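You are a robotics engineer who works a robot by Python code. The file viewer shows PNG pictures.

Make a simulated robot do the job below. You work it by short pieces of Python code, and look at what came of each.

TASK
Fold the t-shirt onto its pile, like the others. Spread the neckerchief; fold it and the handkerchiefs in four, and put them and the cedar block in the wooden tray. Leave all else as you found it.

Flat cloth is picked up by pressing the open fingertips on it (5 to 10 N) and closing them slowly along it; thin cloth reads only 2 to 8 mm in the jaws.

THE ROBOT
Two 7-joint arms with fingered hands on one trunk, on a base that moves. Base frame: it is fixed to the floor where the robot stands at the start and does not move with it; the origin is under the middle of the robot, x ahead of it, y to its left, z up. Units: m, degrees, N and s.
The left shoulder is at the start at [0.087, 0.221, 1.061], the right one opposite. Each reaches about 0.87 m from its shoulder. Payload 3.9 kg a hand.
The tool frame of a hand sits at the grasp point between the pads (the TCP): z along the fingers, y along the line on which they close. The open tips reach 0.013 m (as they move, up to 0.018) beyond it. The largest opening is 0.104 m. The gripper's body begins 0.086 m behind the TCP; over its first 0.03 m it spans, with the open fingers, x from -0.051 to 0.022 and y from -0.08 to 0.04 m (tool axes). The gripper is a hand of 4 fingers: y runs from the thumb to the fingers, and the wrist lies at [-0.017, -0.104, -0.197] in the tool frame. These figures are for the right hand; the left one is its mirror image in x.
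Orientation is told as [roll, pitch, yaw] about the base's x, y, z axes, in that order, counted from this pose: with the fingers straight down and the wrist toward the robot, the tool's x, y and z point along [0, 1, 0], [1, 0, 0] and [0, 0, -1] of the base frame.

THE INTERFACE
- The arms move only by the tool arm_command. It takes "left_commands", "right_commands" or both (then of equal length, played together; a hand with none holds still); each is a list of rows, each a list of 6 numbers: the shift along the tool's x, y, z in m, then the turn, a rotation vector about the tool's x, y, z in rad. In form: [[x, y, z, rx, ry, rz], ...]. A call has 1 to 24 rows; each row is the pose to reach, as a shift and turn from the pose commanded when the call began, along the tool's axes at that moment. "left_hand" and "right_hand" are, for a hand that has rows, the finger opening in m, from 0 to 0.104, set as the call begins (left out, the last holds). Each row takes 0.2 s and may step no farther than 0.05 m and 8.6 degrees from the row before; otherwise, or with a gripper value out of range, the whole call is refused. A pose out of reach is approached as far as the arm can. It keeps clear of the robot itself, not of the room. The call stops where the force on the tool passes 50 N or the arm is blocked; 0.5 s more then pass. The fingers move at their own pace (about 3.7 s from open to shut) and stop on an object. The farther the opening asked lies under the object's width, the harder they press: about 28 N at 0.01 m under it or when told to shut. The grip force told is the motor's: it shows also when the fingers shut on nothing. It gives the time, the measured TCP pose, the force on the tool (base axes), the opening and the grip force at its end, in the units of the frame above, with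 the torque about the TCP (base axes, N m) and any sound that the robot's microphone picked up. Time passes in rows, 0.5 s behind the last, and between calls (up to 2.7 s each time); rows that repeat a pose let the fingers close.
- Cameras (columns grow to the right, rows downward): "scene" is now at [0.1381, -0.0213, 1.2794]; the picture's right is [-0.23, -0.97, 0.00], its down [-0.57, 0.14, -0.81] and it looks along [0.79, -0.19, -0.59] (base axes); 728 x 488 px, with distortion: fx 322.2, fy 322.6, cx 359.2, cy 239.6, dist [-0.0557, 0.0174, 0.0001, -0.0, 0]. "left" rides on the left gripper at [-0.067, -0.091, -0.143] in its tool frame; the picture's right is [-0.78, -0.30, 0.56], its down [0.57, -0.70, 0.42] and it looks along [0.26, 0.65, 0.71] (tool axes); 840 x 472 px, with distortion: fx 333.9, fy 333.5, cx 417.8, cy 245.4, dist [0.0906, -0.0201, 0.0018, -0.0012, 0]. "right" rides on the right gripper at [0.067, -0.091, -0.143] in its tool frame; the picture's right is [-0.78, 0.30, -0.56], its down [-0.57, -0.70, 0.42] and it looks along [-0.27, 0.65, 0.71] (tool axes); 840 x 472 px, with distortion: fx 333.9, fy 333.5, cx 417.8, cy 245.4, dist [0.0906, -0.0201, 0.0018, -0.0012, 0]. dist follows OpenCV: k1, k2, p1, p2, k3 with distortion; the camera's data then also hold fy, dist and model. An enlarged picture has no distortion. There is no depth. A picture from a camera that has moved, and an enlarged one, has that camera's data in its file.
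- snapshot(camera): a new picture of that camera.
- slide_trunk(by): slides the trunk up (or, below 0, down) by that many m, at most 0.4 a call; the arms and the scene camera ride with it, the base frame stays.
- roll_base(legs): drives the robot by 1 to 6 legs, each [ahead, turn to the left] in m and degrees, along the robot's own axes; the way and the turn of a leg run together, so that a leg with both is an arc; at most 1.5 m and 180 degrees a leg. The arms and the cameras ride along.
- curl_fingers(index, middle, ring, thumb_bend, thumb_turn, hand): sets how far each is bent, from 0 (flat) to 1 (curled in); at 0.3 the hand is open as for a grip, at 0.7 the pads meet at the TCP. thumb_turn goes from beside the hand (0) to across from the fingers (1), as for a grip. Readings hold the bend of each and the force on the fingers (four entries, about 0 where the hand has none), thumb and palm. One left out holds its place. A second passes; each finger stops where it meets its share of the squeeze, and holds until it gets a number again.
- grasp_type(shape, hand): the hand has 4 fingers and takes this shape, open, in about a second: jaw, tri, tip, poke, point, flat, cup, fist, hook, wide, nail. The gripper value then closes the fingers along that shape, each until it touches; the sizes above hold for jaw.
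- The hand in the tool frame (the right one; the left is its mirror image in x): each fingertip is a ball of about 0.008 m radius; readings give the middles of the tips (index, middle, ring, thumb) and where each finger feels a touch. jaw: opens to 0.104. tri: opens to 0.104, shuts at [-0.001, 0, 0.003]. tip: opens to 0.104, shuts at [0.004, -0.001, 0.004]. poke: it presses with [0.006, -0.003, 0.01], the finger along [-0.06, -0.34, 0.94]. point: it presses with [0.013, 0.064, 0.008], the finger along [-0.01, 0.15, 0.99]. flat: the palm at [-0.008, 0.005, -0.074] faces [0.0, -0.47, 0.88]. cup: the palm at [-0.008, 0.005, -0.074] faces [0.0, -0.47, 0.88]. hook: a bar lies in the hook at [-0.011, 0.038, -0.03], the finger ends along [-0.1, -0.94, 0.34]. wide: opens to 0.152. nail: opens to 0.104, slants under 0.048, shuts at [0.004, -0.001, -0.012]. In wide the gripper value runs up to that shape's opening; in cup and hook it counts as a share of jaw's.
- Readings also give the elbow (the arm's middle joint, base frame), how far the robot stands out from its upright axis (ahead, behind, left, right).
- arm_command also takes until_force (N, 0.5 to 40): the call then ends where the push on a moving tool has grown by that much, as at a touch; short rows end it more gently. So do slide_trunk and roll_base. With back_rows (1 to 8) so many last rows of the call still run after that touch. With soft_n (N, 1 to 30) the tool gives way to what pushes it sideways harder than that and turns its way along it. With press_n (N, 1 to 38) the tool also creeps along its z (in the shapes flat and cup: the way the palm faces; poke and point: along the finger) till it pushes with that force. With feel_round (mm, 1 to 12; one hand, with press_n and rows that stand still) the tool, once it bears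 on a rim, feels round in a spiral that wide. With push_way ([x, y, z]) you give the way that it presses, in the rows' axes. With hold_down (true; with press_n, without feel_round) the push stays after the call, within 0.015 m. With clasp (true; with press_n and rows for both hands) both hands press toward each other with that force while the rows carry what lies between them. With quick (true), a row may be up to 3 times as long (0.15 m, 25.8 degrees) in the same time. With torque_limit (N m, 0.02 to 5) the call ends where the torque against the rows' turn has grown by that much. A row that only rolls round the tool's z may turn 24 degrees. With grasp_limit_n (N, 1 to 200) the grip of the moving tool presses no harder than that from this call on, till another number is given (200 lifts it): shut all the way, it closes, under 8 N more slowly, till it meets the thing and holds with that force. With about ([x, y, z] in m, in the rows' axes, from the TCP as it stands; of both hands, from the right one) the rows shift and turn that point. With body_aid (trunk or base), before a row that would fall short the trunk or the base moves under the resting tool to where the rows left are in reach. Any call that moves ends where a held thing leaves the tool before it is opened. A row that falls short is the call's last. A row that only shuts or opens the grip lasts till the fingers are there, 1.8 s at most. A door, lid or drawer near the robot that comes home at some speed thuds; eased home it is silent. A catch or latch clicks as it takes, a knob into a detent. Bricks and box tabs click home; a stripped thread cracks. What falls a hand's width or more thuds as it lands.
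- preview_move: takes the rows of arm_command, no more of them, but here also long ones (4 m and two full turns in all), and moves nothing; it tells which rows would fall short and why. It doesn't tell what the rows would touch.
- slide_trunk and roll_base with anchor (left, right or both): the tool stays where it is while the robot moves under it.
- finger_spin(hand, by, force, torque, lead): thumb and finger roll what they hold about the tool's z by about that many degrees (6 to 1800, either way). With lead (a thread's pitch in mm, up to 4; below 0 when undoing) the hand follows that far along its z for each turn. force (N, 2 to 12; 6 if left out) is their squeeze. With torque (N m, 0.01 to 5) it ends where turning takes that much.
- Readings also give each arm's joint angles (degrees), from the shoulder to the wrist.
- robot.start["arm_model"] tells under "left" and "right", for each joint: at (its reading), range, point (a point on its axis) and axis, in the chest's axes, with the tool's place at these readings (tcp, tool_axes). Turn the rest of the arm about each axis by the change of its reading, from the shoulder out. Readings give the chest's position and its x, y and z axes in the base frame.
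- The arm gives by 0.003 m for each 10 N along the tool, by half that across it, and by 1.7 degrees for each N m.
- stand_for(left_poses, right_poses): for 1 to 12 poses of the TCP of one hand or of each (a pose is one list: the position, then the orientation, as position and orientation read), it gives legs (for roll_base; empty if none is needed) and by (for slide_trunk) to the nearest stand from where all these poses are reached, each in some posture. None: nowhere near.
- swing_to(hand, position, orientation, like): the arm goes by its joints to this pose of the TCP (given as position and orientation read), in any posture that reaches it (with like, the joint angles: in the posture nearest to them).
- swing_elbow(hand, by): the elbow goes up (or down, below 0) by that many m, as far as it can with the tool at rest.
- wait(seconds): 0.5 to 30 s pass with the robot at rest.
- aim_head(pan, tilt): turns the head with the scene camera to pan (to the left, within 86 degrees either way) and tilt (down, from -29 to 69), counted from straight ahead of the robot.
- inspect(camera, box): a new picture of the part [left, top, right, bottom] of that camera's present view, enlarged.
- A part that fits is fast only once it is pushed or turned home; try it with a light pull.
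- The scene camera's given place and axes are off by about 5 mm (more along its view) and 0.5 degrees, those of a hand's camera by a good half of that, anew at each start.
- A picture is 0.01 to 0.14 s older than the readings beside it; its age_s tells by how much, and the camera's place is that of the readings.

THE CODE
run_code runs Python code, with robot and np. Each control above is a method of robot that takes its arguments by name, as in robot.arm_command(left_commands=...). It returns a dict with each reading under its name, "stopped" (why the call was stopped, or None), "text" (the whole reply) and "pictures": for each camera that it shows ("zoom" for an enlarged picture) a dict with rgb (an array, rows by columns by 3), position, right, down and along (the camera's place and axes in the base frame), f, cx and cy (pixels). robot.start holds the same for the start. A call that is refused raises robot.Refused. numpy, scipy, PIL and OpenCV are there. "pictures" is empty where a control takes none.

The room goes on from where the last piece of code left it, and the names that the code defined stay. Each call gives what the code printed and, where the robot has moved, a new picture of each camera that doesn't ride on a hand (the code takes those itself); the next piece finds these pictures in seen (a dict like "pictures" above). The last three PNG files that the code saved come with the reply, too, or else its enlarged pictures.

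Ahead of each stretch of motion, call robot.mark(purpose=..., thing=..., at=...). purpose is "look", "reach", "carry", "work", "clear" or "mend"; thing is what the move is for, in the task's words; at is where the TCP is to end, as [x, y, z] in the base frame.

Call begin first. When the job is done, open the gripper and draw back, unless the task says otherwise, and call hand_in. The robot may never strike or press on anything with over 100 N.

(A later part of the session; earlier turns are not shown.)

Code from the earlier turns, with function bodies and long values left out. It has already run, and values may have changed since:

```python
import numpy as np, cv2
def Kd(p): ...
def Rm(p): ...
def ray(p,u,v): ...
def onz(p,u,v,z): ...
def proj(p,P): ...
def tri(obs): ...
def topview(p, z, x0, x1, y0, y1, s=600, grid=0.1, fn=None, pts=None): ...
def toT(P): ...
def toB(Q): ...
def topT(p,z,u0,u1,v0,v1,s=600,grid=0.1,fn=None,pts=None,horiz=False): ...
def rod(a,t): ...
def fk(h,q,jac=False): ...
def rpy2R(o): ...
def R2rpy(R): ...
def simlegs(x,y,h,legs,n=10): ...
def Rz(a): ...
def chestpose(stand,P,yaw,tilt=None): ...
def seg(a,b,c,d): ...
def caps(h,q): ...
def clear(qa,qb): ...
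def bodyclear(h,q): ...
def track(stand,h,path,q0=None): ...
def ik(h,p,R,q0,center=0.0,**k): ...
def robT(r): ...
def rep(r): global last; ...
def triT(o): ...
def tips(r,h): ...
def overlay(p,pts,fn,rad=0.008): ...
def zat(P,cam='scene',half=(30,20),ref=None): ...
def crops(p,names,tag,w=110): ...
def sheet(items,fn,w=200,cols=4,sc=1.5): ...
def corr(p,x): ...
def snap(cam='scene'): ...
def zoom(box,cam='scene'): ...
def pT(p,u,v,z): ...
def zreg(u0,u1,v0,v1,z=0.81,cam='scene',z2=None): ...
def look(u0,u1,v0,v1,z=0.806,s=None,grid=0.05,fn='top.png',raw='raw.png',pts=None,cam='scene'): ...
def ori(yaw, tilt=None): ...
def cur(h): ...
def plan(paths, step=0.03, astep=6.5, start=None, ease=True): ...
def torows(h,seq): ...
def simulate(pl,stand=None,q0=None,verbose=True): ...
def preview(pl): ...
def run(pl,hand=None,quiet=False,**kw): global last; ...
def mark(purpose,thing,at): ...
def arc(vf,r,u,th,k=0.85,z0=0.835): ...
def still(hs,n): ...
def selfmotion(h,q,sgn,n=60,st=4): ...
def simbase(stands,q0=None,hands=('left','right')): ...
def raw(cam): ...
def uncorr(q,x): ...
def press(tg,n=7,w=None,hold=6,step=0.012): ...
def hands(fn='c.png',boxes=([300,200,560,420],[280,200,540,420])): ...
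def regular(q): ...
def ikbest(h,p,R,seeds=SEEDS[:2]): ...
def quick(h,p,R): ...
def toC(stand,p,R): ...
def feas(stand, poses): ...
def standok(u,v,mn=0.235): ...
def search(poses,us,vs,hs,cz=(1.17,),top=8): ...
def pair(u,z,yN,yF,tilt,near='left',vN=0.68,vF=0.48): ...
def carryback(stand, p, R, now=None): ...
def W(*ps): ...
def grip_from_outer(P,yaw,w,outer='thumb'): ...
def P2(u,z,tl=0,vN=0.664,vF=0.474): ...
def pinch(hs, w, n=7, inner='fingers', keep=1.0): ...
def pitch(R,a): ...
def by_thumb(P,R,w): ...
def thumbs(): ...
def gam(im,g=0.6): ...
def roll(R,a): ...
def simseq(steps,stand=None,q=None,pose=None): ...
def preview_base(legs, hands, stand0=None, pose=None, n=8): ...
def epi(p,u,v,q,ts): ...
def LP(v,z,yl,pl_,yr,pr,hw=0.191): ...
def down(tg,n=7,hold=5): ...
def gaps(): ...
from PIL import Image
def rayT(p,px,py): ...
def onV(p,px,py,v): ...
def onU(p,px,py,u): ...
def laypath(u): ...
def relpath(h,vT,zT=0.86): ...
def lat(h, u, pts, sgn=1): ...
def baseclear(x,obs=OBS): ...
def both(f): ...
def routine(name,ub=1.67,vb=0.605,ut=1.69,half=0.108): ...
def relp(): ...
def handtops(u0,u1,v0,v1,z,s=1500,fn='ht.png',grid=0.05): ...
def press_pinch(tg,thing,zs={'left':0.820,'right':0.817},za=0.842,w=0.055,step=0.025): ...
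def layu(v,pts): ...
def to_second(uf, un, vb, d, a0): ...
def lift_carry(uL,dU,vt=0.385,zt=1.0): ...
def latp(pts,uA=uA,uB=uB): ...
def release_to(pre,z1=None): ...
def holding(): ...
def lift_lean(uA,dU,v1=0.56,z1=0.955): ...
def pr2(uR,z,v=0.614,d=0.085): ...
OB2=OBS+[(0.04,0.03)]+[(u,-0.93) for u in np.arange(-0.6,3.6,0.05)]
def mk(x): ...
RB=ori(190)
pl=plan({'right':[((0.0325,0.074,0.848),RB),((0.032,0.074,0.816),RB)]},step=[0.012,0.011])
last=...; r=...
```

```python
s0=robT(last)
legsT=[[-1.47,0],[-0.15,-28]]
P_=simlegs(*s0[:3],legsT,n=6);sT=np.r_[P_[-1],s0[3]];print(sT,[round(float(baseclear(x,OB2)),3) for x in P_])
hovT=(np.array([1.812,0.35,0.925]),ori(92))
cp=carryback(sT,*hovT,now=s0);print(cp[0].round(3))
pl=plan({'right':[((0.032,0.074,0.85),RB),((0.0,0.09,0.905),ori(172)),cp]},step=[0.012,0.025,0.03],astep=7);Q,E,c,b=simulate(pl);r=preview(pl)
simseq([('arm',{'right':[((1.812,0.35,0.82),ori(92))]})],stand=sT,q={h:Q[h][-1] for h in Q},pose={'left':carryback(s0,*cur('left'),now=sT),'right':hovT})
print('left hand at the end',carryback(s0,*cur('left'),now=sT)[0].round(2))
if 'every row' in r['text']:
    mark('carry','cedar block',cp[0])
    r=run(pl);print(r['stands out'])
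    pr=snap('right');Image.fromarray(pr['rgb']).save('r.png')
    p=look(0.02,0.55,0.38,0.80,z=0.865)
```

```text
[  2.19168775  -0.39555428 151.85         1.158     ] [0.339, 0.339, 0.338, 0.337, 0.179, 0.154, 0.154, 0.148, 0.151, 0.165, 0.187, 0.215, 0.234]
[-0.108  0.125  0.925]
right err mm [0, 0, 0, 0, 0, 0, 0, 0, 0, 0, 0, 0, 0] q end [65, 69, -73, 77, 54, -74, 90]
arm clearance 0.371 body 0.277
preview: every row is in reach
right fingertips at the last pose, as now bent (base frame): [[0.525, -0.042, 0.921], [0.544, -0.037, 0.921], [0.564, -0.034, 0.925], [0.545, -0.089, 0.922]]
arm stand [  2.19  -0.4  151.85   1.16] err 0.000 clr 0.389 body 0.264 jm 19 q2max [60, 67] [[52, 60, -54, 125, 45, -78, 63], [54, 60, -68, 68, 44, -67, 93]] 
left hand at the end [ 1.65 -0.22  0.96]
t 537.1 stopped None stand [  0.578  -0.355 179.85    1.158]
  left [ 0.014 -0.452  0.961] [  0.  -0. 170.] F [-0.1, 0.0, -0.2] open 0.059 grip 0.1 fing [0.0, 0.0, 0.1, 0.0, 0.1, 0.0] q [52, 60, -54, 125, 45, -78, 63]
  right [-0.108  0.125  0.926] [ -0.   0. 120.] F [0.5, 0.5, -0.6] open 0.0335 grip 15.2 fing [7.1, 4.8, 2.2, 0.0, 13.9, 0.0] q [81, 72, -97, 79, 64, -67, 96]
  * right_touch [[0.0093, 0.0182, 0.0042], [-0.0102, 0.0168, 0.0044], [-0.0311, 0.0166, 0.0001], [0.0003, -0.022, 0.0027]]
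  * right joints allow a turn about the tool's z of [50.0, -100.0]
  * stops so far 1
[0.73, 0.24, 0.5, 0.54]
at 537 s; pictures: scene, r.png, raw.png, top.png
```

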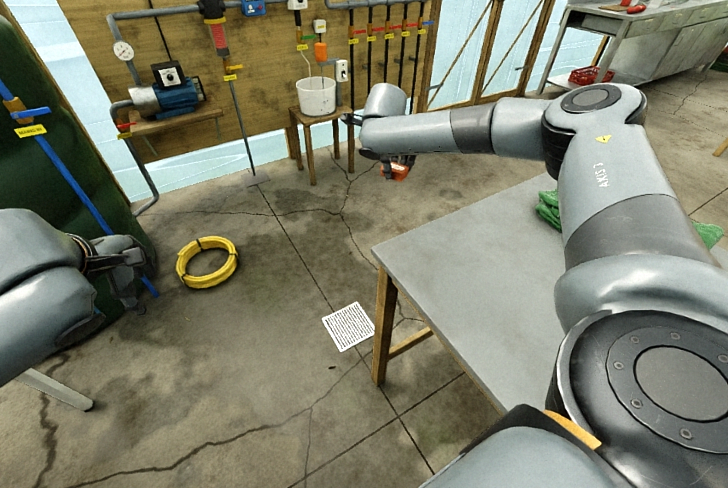

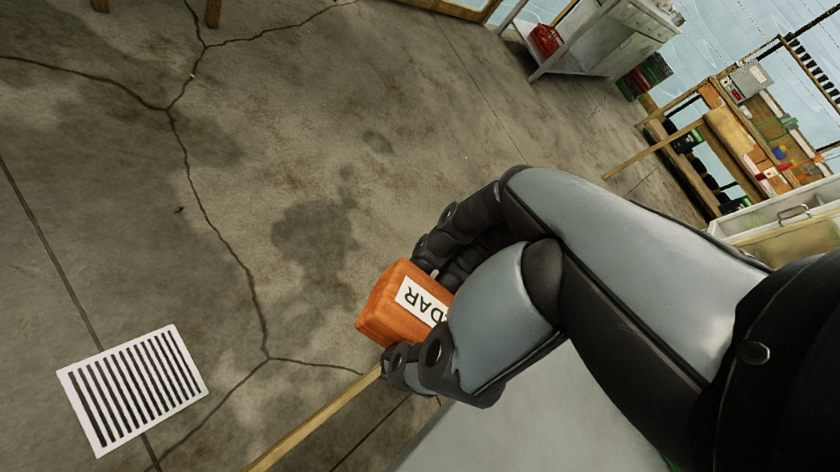

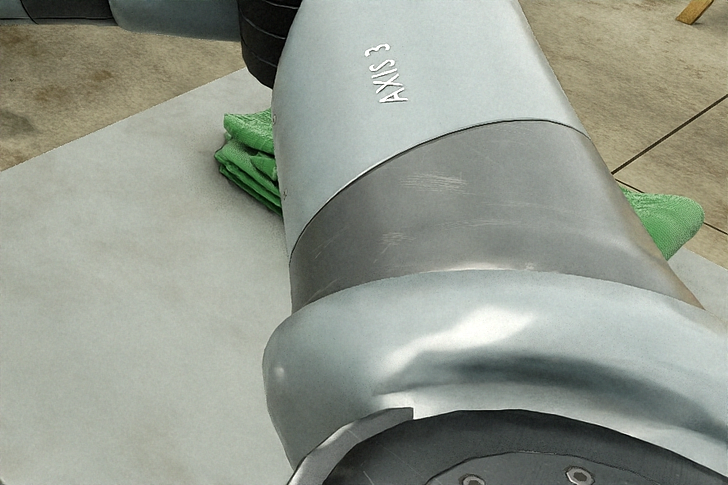

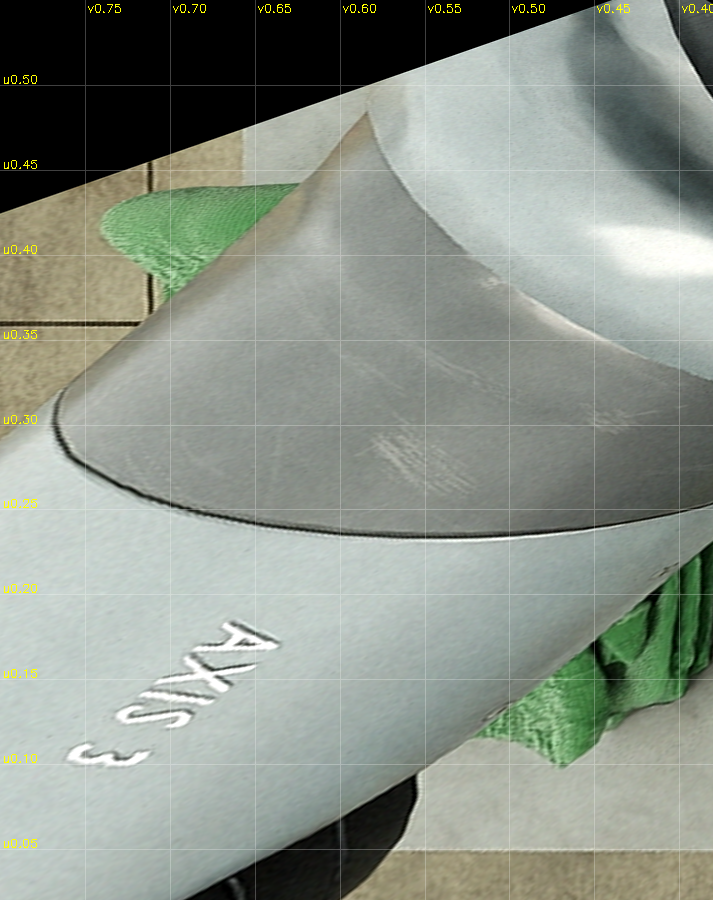

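```python
mark('carry','cedar block',hovT[0])
r=robot.roll_base(legs=legsT);rep(r);last=r
pr=snap('right');Image.fromarray(pr['rgb']).save('r.png')
topT(pr,0.85,1.62,1.92,0.20,0.50,s=2600,grid=0.025,fn='top.png')
```

```text
t 546.4 stopped None stand [  2.197  -0.398 151.65    1.158]
  left [ 1.652 -0.221  0.96 ] [  0.  -0. 142.] F [-0.2, 0.0, -0.1] open 0.059 grip 0.0 fing [0.0, 0.0, 0.1, 0.0, 0.0, 0.1] q [52, 60, -54, 125, 45, -77, 63]
  right [1.817 0.346 0.925] [-0.  0. 92.] F [0.3, 0.4, -0.5] open 0.0331 grip 14.1 fing [7.6, 5.0, 1.2, 0.0, 13.7, 0.0] q [81, 72, -97, 79, 64, -67, 96]
  * right_touch [[0.0094, 0.0187, 0.0041], [-0.0112, 0.0172, 0.0038], [-0.031, 0.0167, 0.0002], [-0.0003, -0.0214, 0.004]]
  * stops so far 1
at 546 s; pictures: scene, r.png, top.png
```

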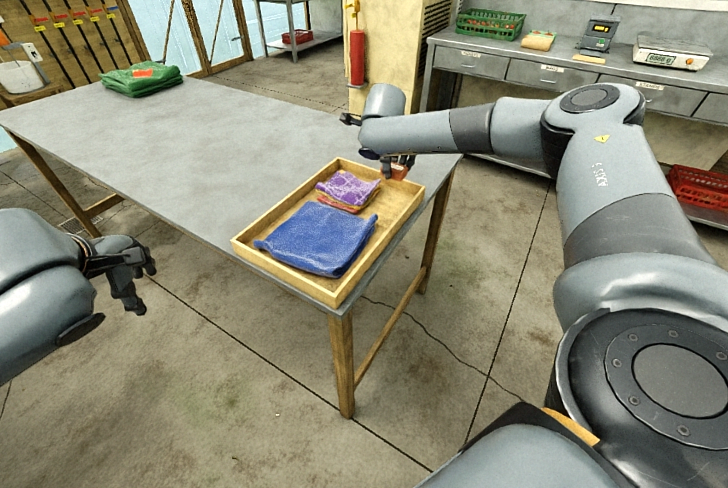

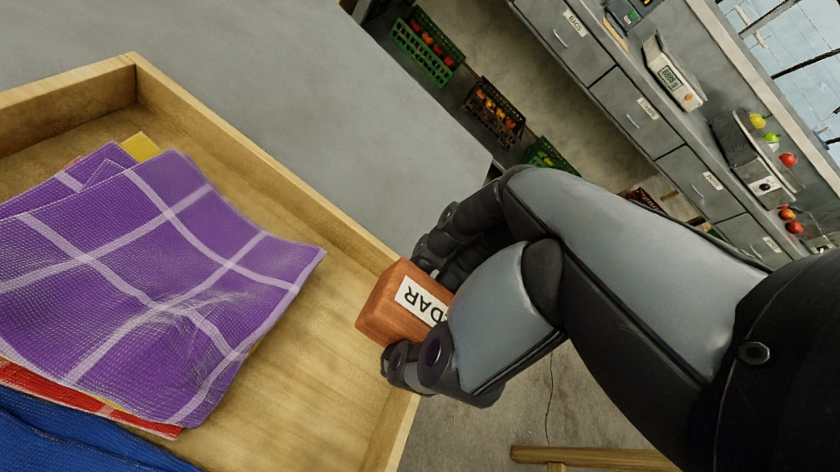

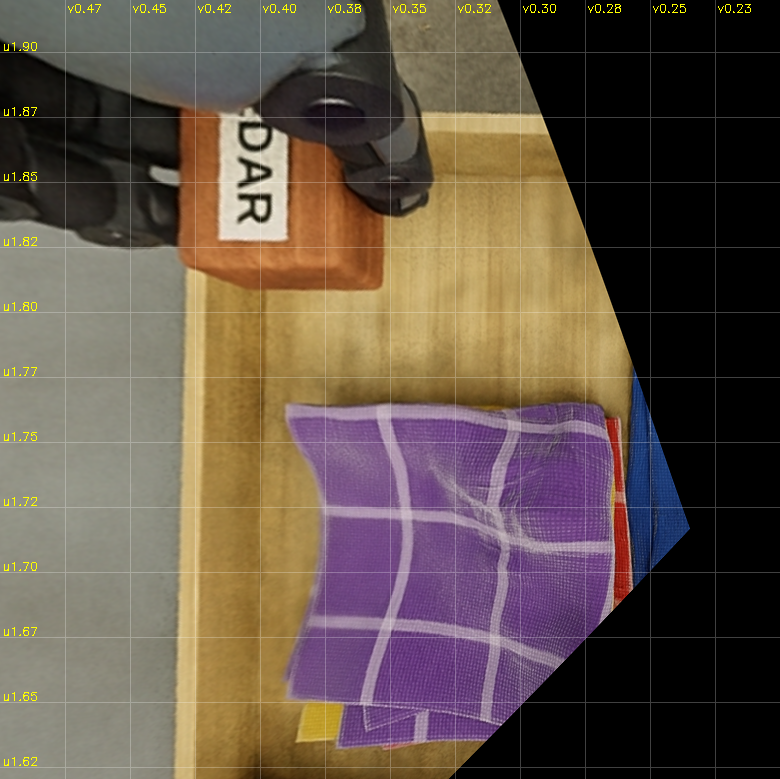

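```python
RP=ori(91)
pl=plan({'right':[((1.811,0.343,0.88),RP),((1.810,0.342,0.836),RP)]},step=[0.02,0.013]);simulate(pl);r=preview(pl)
if 'every row' in r['text']:
    mark('carry','cedar block',(1.81,0.342,0.822))
    r=run(pl)
    if not r['stopped'] and np.linalg.norm(r['right_wrist_force'])<3:
        r=run(plan({'right':[((1.810,0.342,0.814),RP)]},step=0.003),until_force=2.0)
    pr=snap('right');Image.fromarray(pr['rgb']).save('r.png')
```

```text
right err mm [0, 0, 0, 0, 0, 0] q end [56, 60, -69, 69, 45, -70, 93]
arm clearance 0.381 body 0.264
preview: every row is in reach
right fingertips at the last pose, as now bent (base frame): [[2.436, -0.38, 0.832], [2.455, -0.385, 0.832], [2.474, -0.391, 0.836], [2.431, -0.431, 0.833]]
t 547.9 stopped None stand [  2.197  -0.398 151.65    1.157]
  left [ 1.652 -0.221  0.96 ] [  0.  -0. 142.] F [-0.3, 0.1, 0.1] open 0.059 grip 0.0 fing [0.0, 0.1, 0.1, 0.1, 0.0, 0.0] q [52, 60, -53, 125, 45, -78, 63]
  right [1.81  0.342 0.836] [ 0.  0. 91.] F [0.7, 0.2, -0.5] open 0.0331 grip 14.9 fing [7.6, 5.0, 1.1, 0.1, 13.7, 0.0] q [74, 64, -100, 72, 60, -60, 102]
  * right_touch [[0.0095, 0.0183, 0.0037], [-0.0104, 0.0165, 0.0041], [-0.0314, 0.0179, -0.0005], [0.0005, -0.0222, 0.0023]]
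  * right joints allow a turn about the tool's z of [40.0, -50.0]
  * stops so far 1
t 549.9 stopped stopped in row 8 (right hand): the force on the tool changed by as much as was asked; the commanded pose now lies on the row's line, as far along as the tool got stand [  2.197  -0.398 151.65    1.157]
  left [ 1.653 -0.222  0.96 ] [  0.  -0. 141.] F [-0.1, -0.1, 0.0] open 0.059 grip 0.1 fing [0.1, 0.1, 0.0, 0.0, 0.1, 0.1] q [52, 60, -53, 125, 45, -78, 63]
  right [1.81  0.342 0.822] [ 0. -0. 91.] F [0.3, 0.2, 0.0] open 0.0335 grip 14.6 fing [7.5, 5.1, 1.3, 0.1, 13.8, 0.0] q [72, 63, -100, 71, 59, -59, 103]
  * right_touch [[0.009, 0.0175, 0.0038], [-0.0123, 0.0172, 0.0049], [-0.0309, 0.0173, 0.0001], [-0.0008, -0.0224, 0.0029]]
  * right joints allow a turn about the tool's z of [40.0, -50.0]
  * stops so far 1
  * stopped in row 8 (right hand) the force on the tool changed by as much as was asked; the commanded pose now lies on the row's line, as far along as the tool got
at 550 s; pictures: scene, r.png
```

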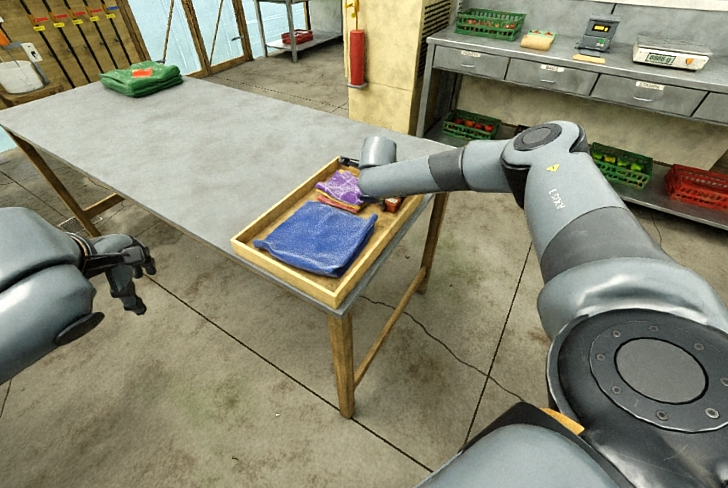

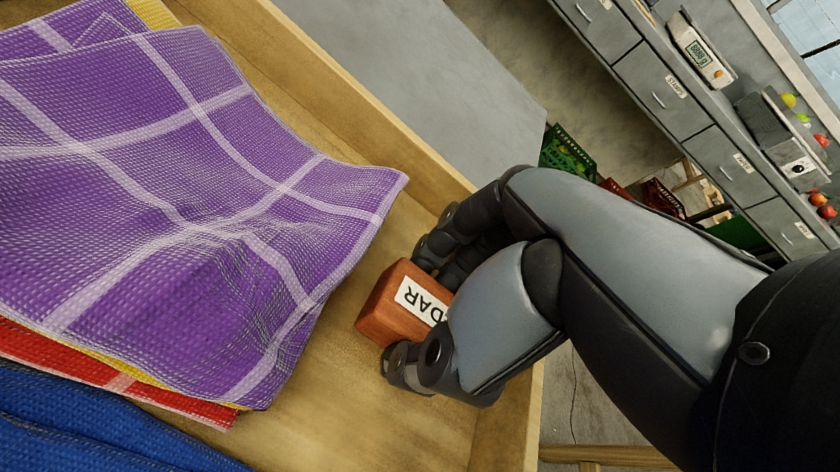

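```python
p0,R_=cur('right')
pl=plan({'right':[((p0[0],p0[1],0.865),RP),((p0[0]+0.003,p0[1]-0.01,0.925),RP),((1.87,0.14,0.985),ori(110))]},step=[0.012,0.025,0.035],astep=6);simulate(pl);r=preview(pl)
if 'every row' in r['text']:
    mark('clear','cedar block',(1.87,0.14,0.985))
    pl['right']=[(p0,R_)]*3+pl['right']
    r=run(pl,hand=0.052)
    p=look(1.55,1.92,-0.03,0.48,z=0.83)
    p2=zreg(0.05,0.50,0.42,0.78,0.8,'scene',0.88);Image.fromarray(p2['rgb']).save('shirt.png')
```

```text
right err mm [0, 0, 0, 0, 0, 0, 0, 0, 0, 0, 0, 0, 0] q end [67, 92, -72, 130, 56, -83, 102]
arm clearance 0.218 body 0.247
preview: every row is in reach
right fingertips at the last pose, as now bent (base frame): [[2.426, -0.592, 0.981], [2.446, -0.591, 0.981], [2.466, -0.59, 0.985], [2.438, -0.642, 0.982]]
t 554.6 stopped None stand [  2.197  -0.398 151.65    1.158]
  left [ 1.652 -0.221  0.96 ] [  0.  -0. 141.] F [-0.2, 0.3, -0.2] open 0.059 grip 0.1 fing [0.0, 0.1, 0.0, 0.0, 0.0, 0.0] q [52, 60, -54, 125, 45, -78, 63]
  right [1.869 0.141 0.986] [ -0.   0. 110.] F [0.5, 0.1, -0.6] open 0.0511 grip 0.0 fing [0.1, 0.0, 0.0, 0.0, 0.1, 0.0] q [84, 94, -91, 131, 58, -79, 104]
  * right joints allow a turn about the tool's z of [80.0, -250.0]
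  * stops so far 1
at 555 s; pictures: scene, raw.png, top.png, shirt.png
```

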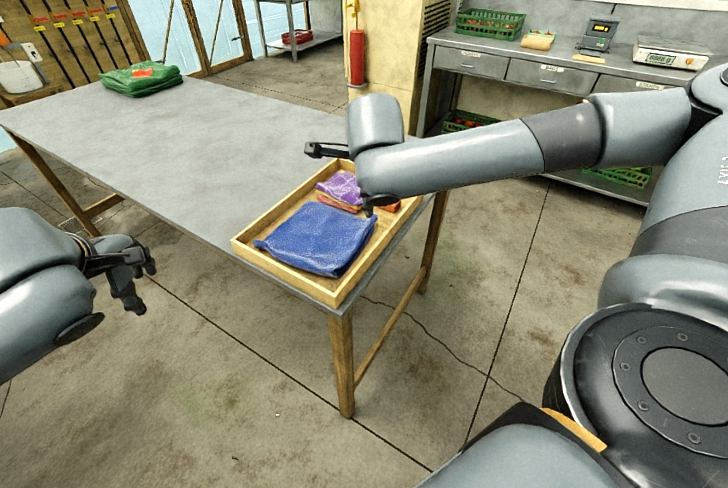

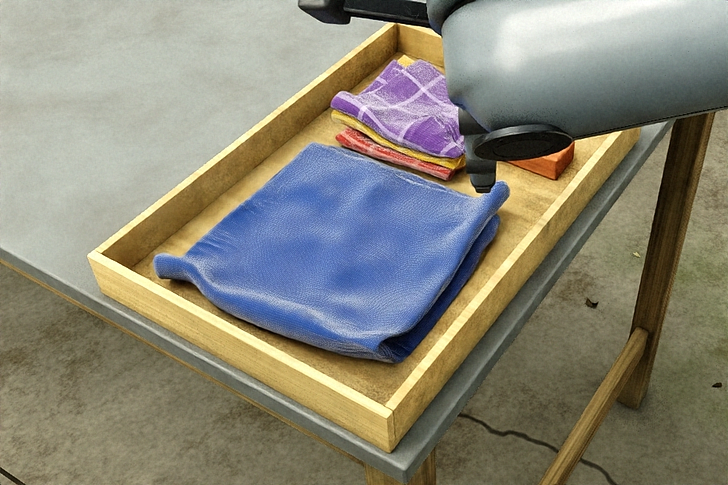

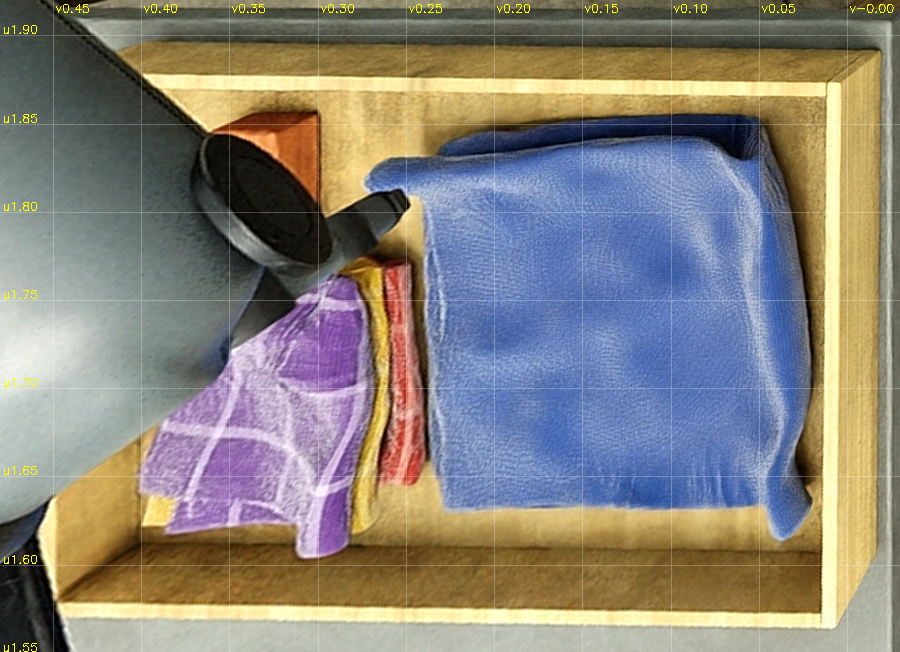

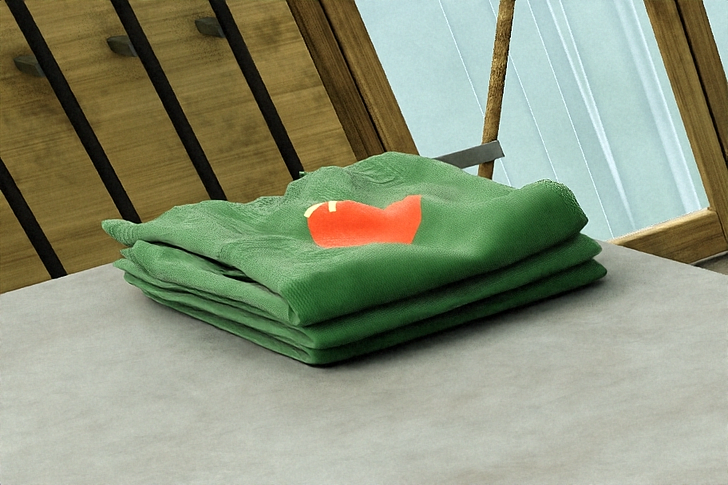

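```python
pr=snap('right');Image.fromarray(pr['rgb']).save('r.png')
topT(pr,0.825,1.55,1.92,-0.03,0.48,s=1700,grid=0.05,fn='top.png')
print(last['right_opening'],last['left_opening'],last['right_wrist_force'],last['left_wrist_force'])
```

```text
0.0511 0.059 [0.5, 0.1, -0.6] [-0.2, 0.3, -0.2]
at 555 s; pictures: r.png, top.png
```

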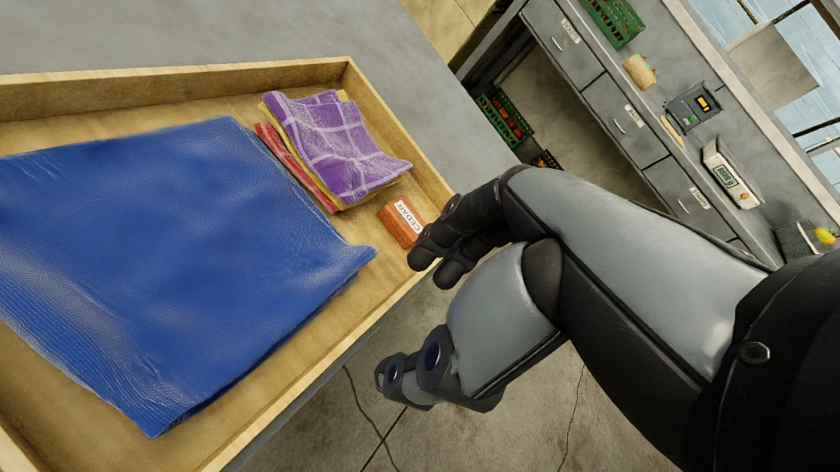

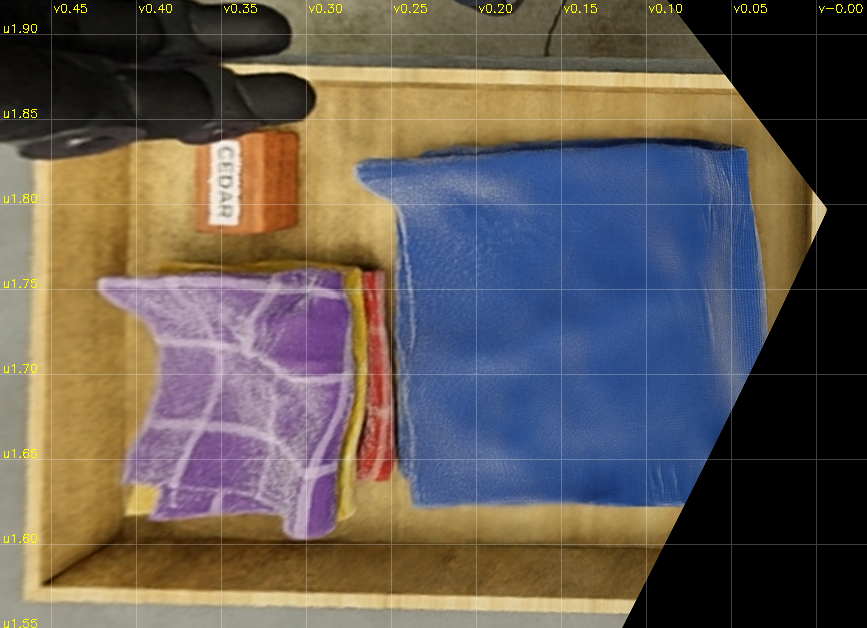

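Request:
hand_in()

```text
Handed in.
```

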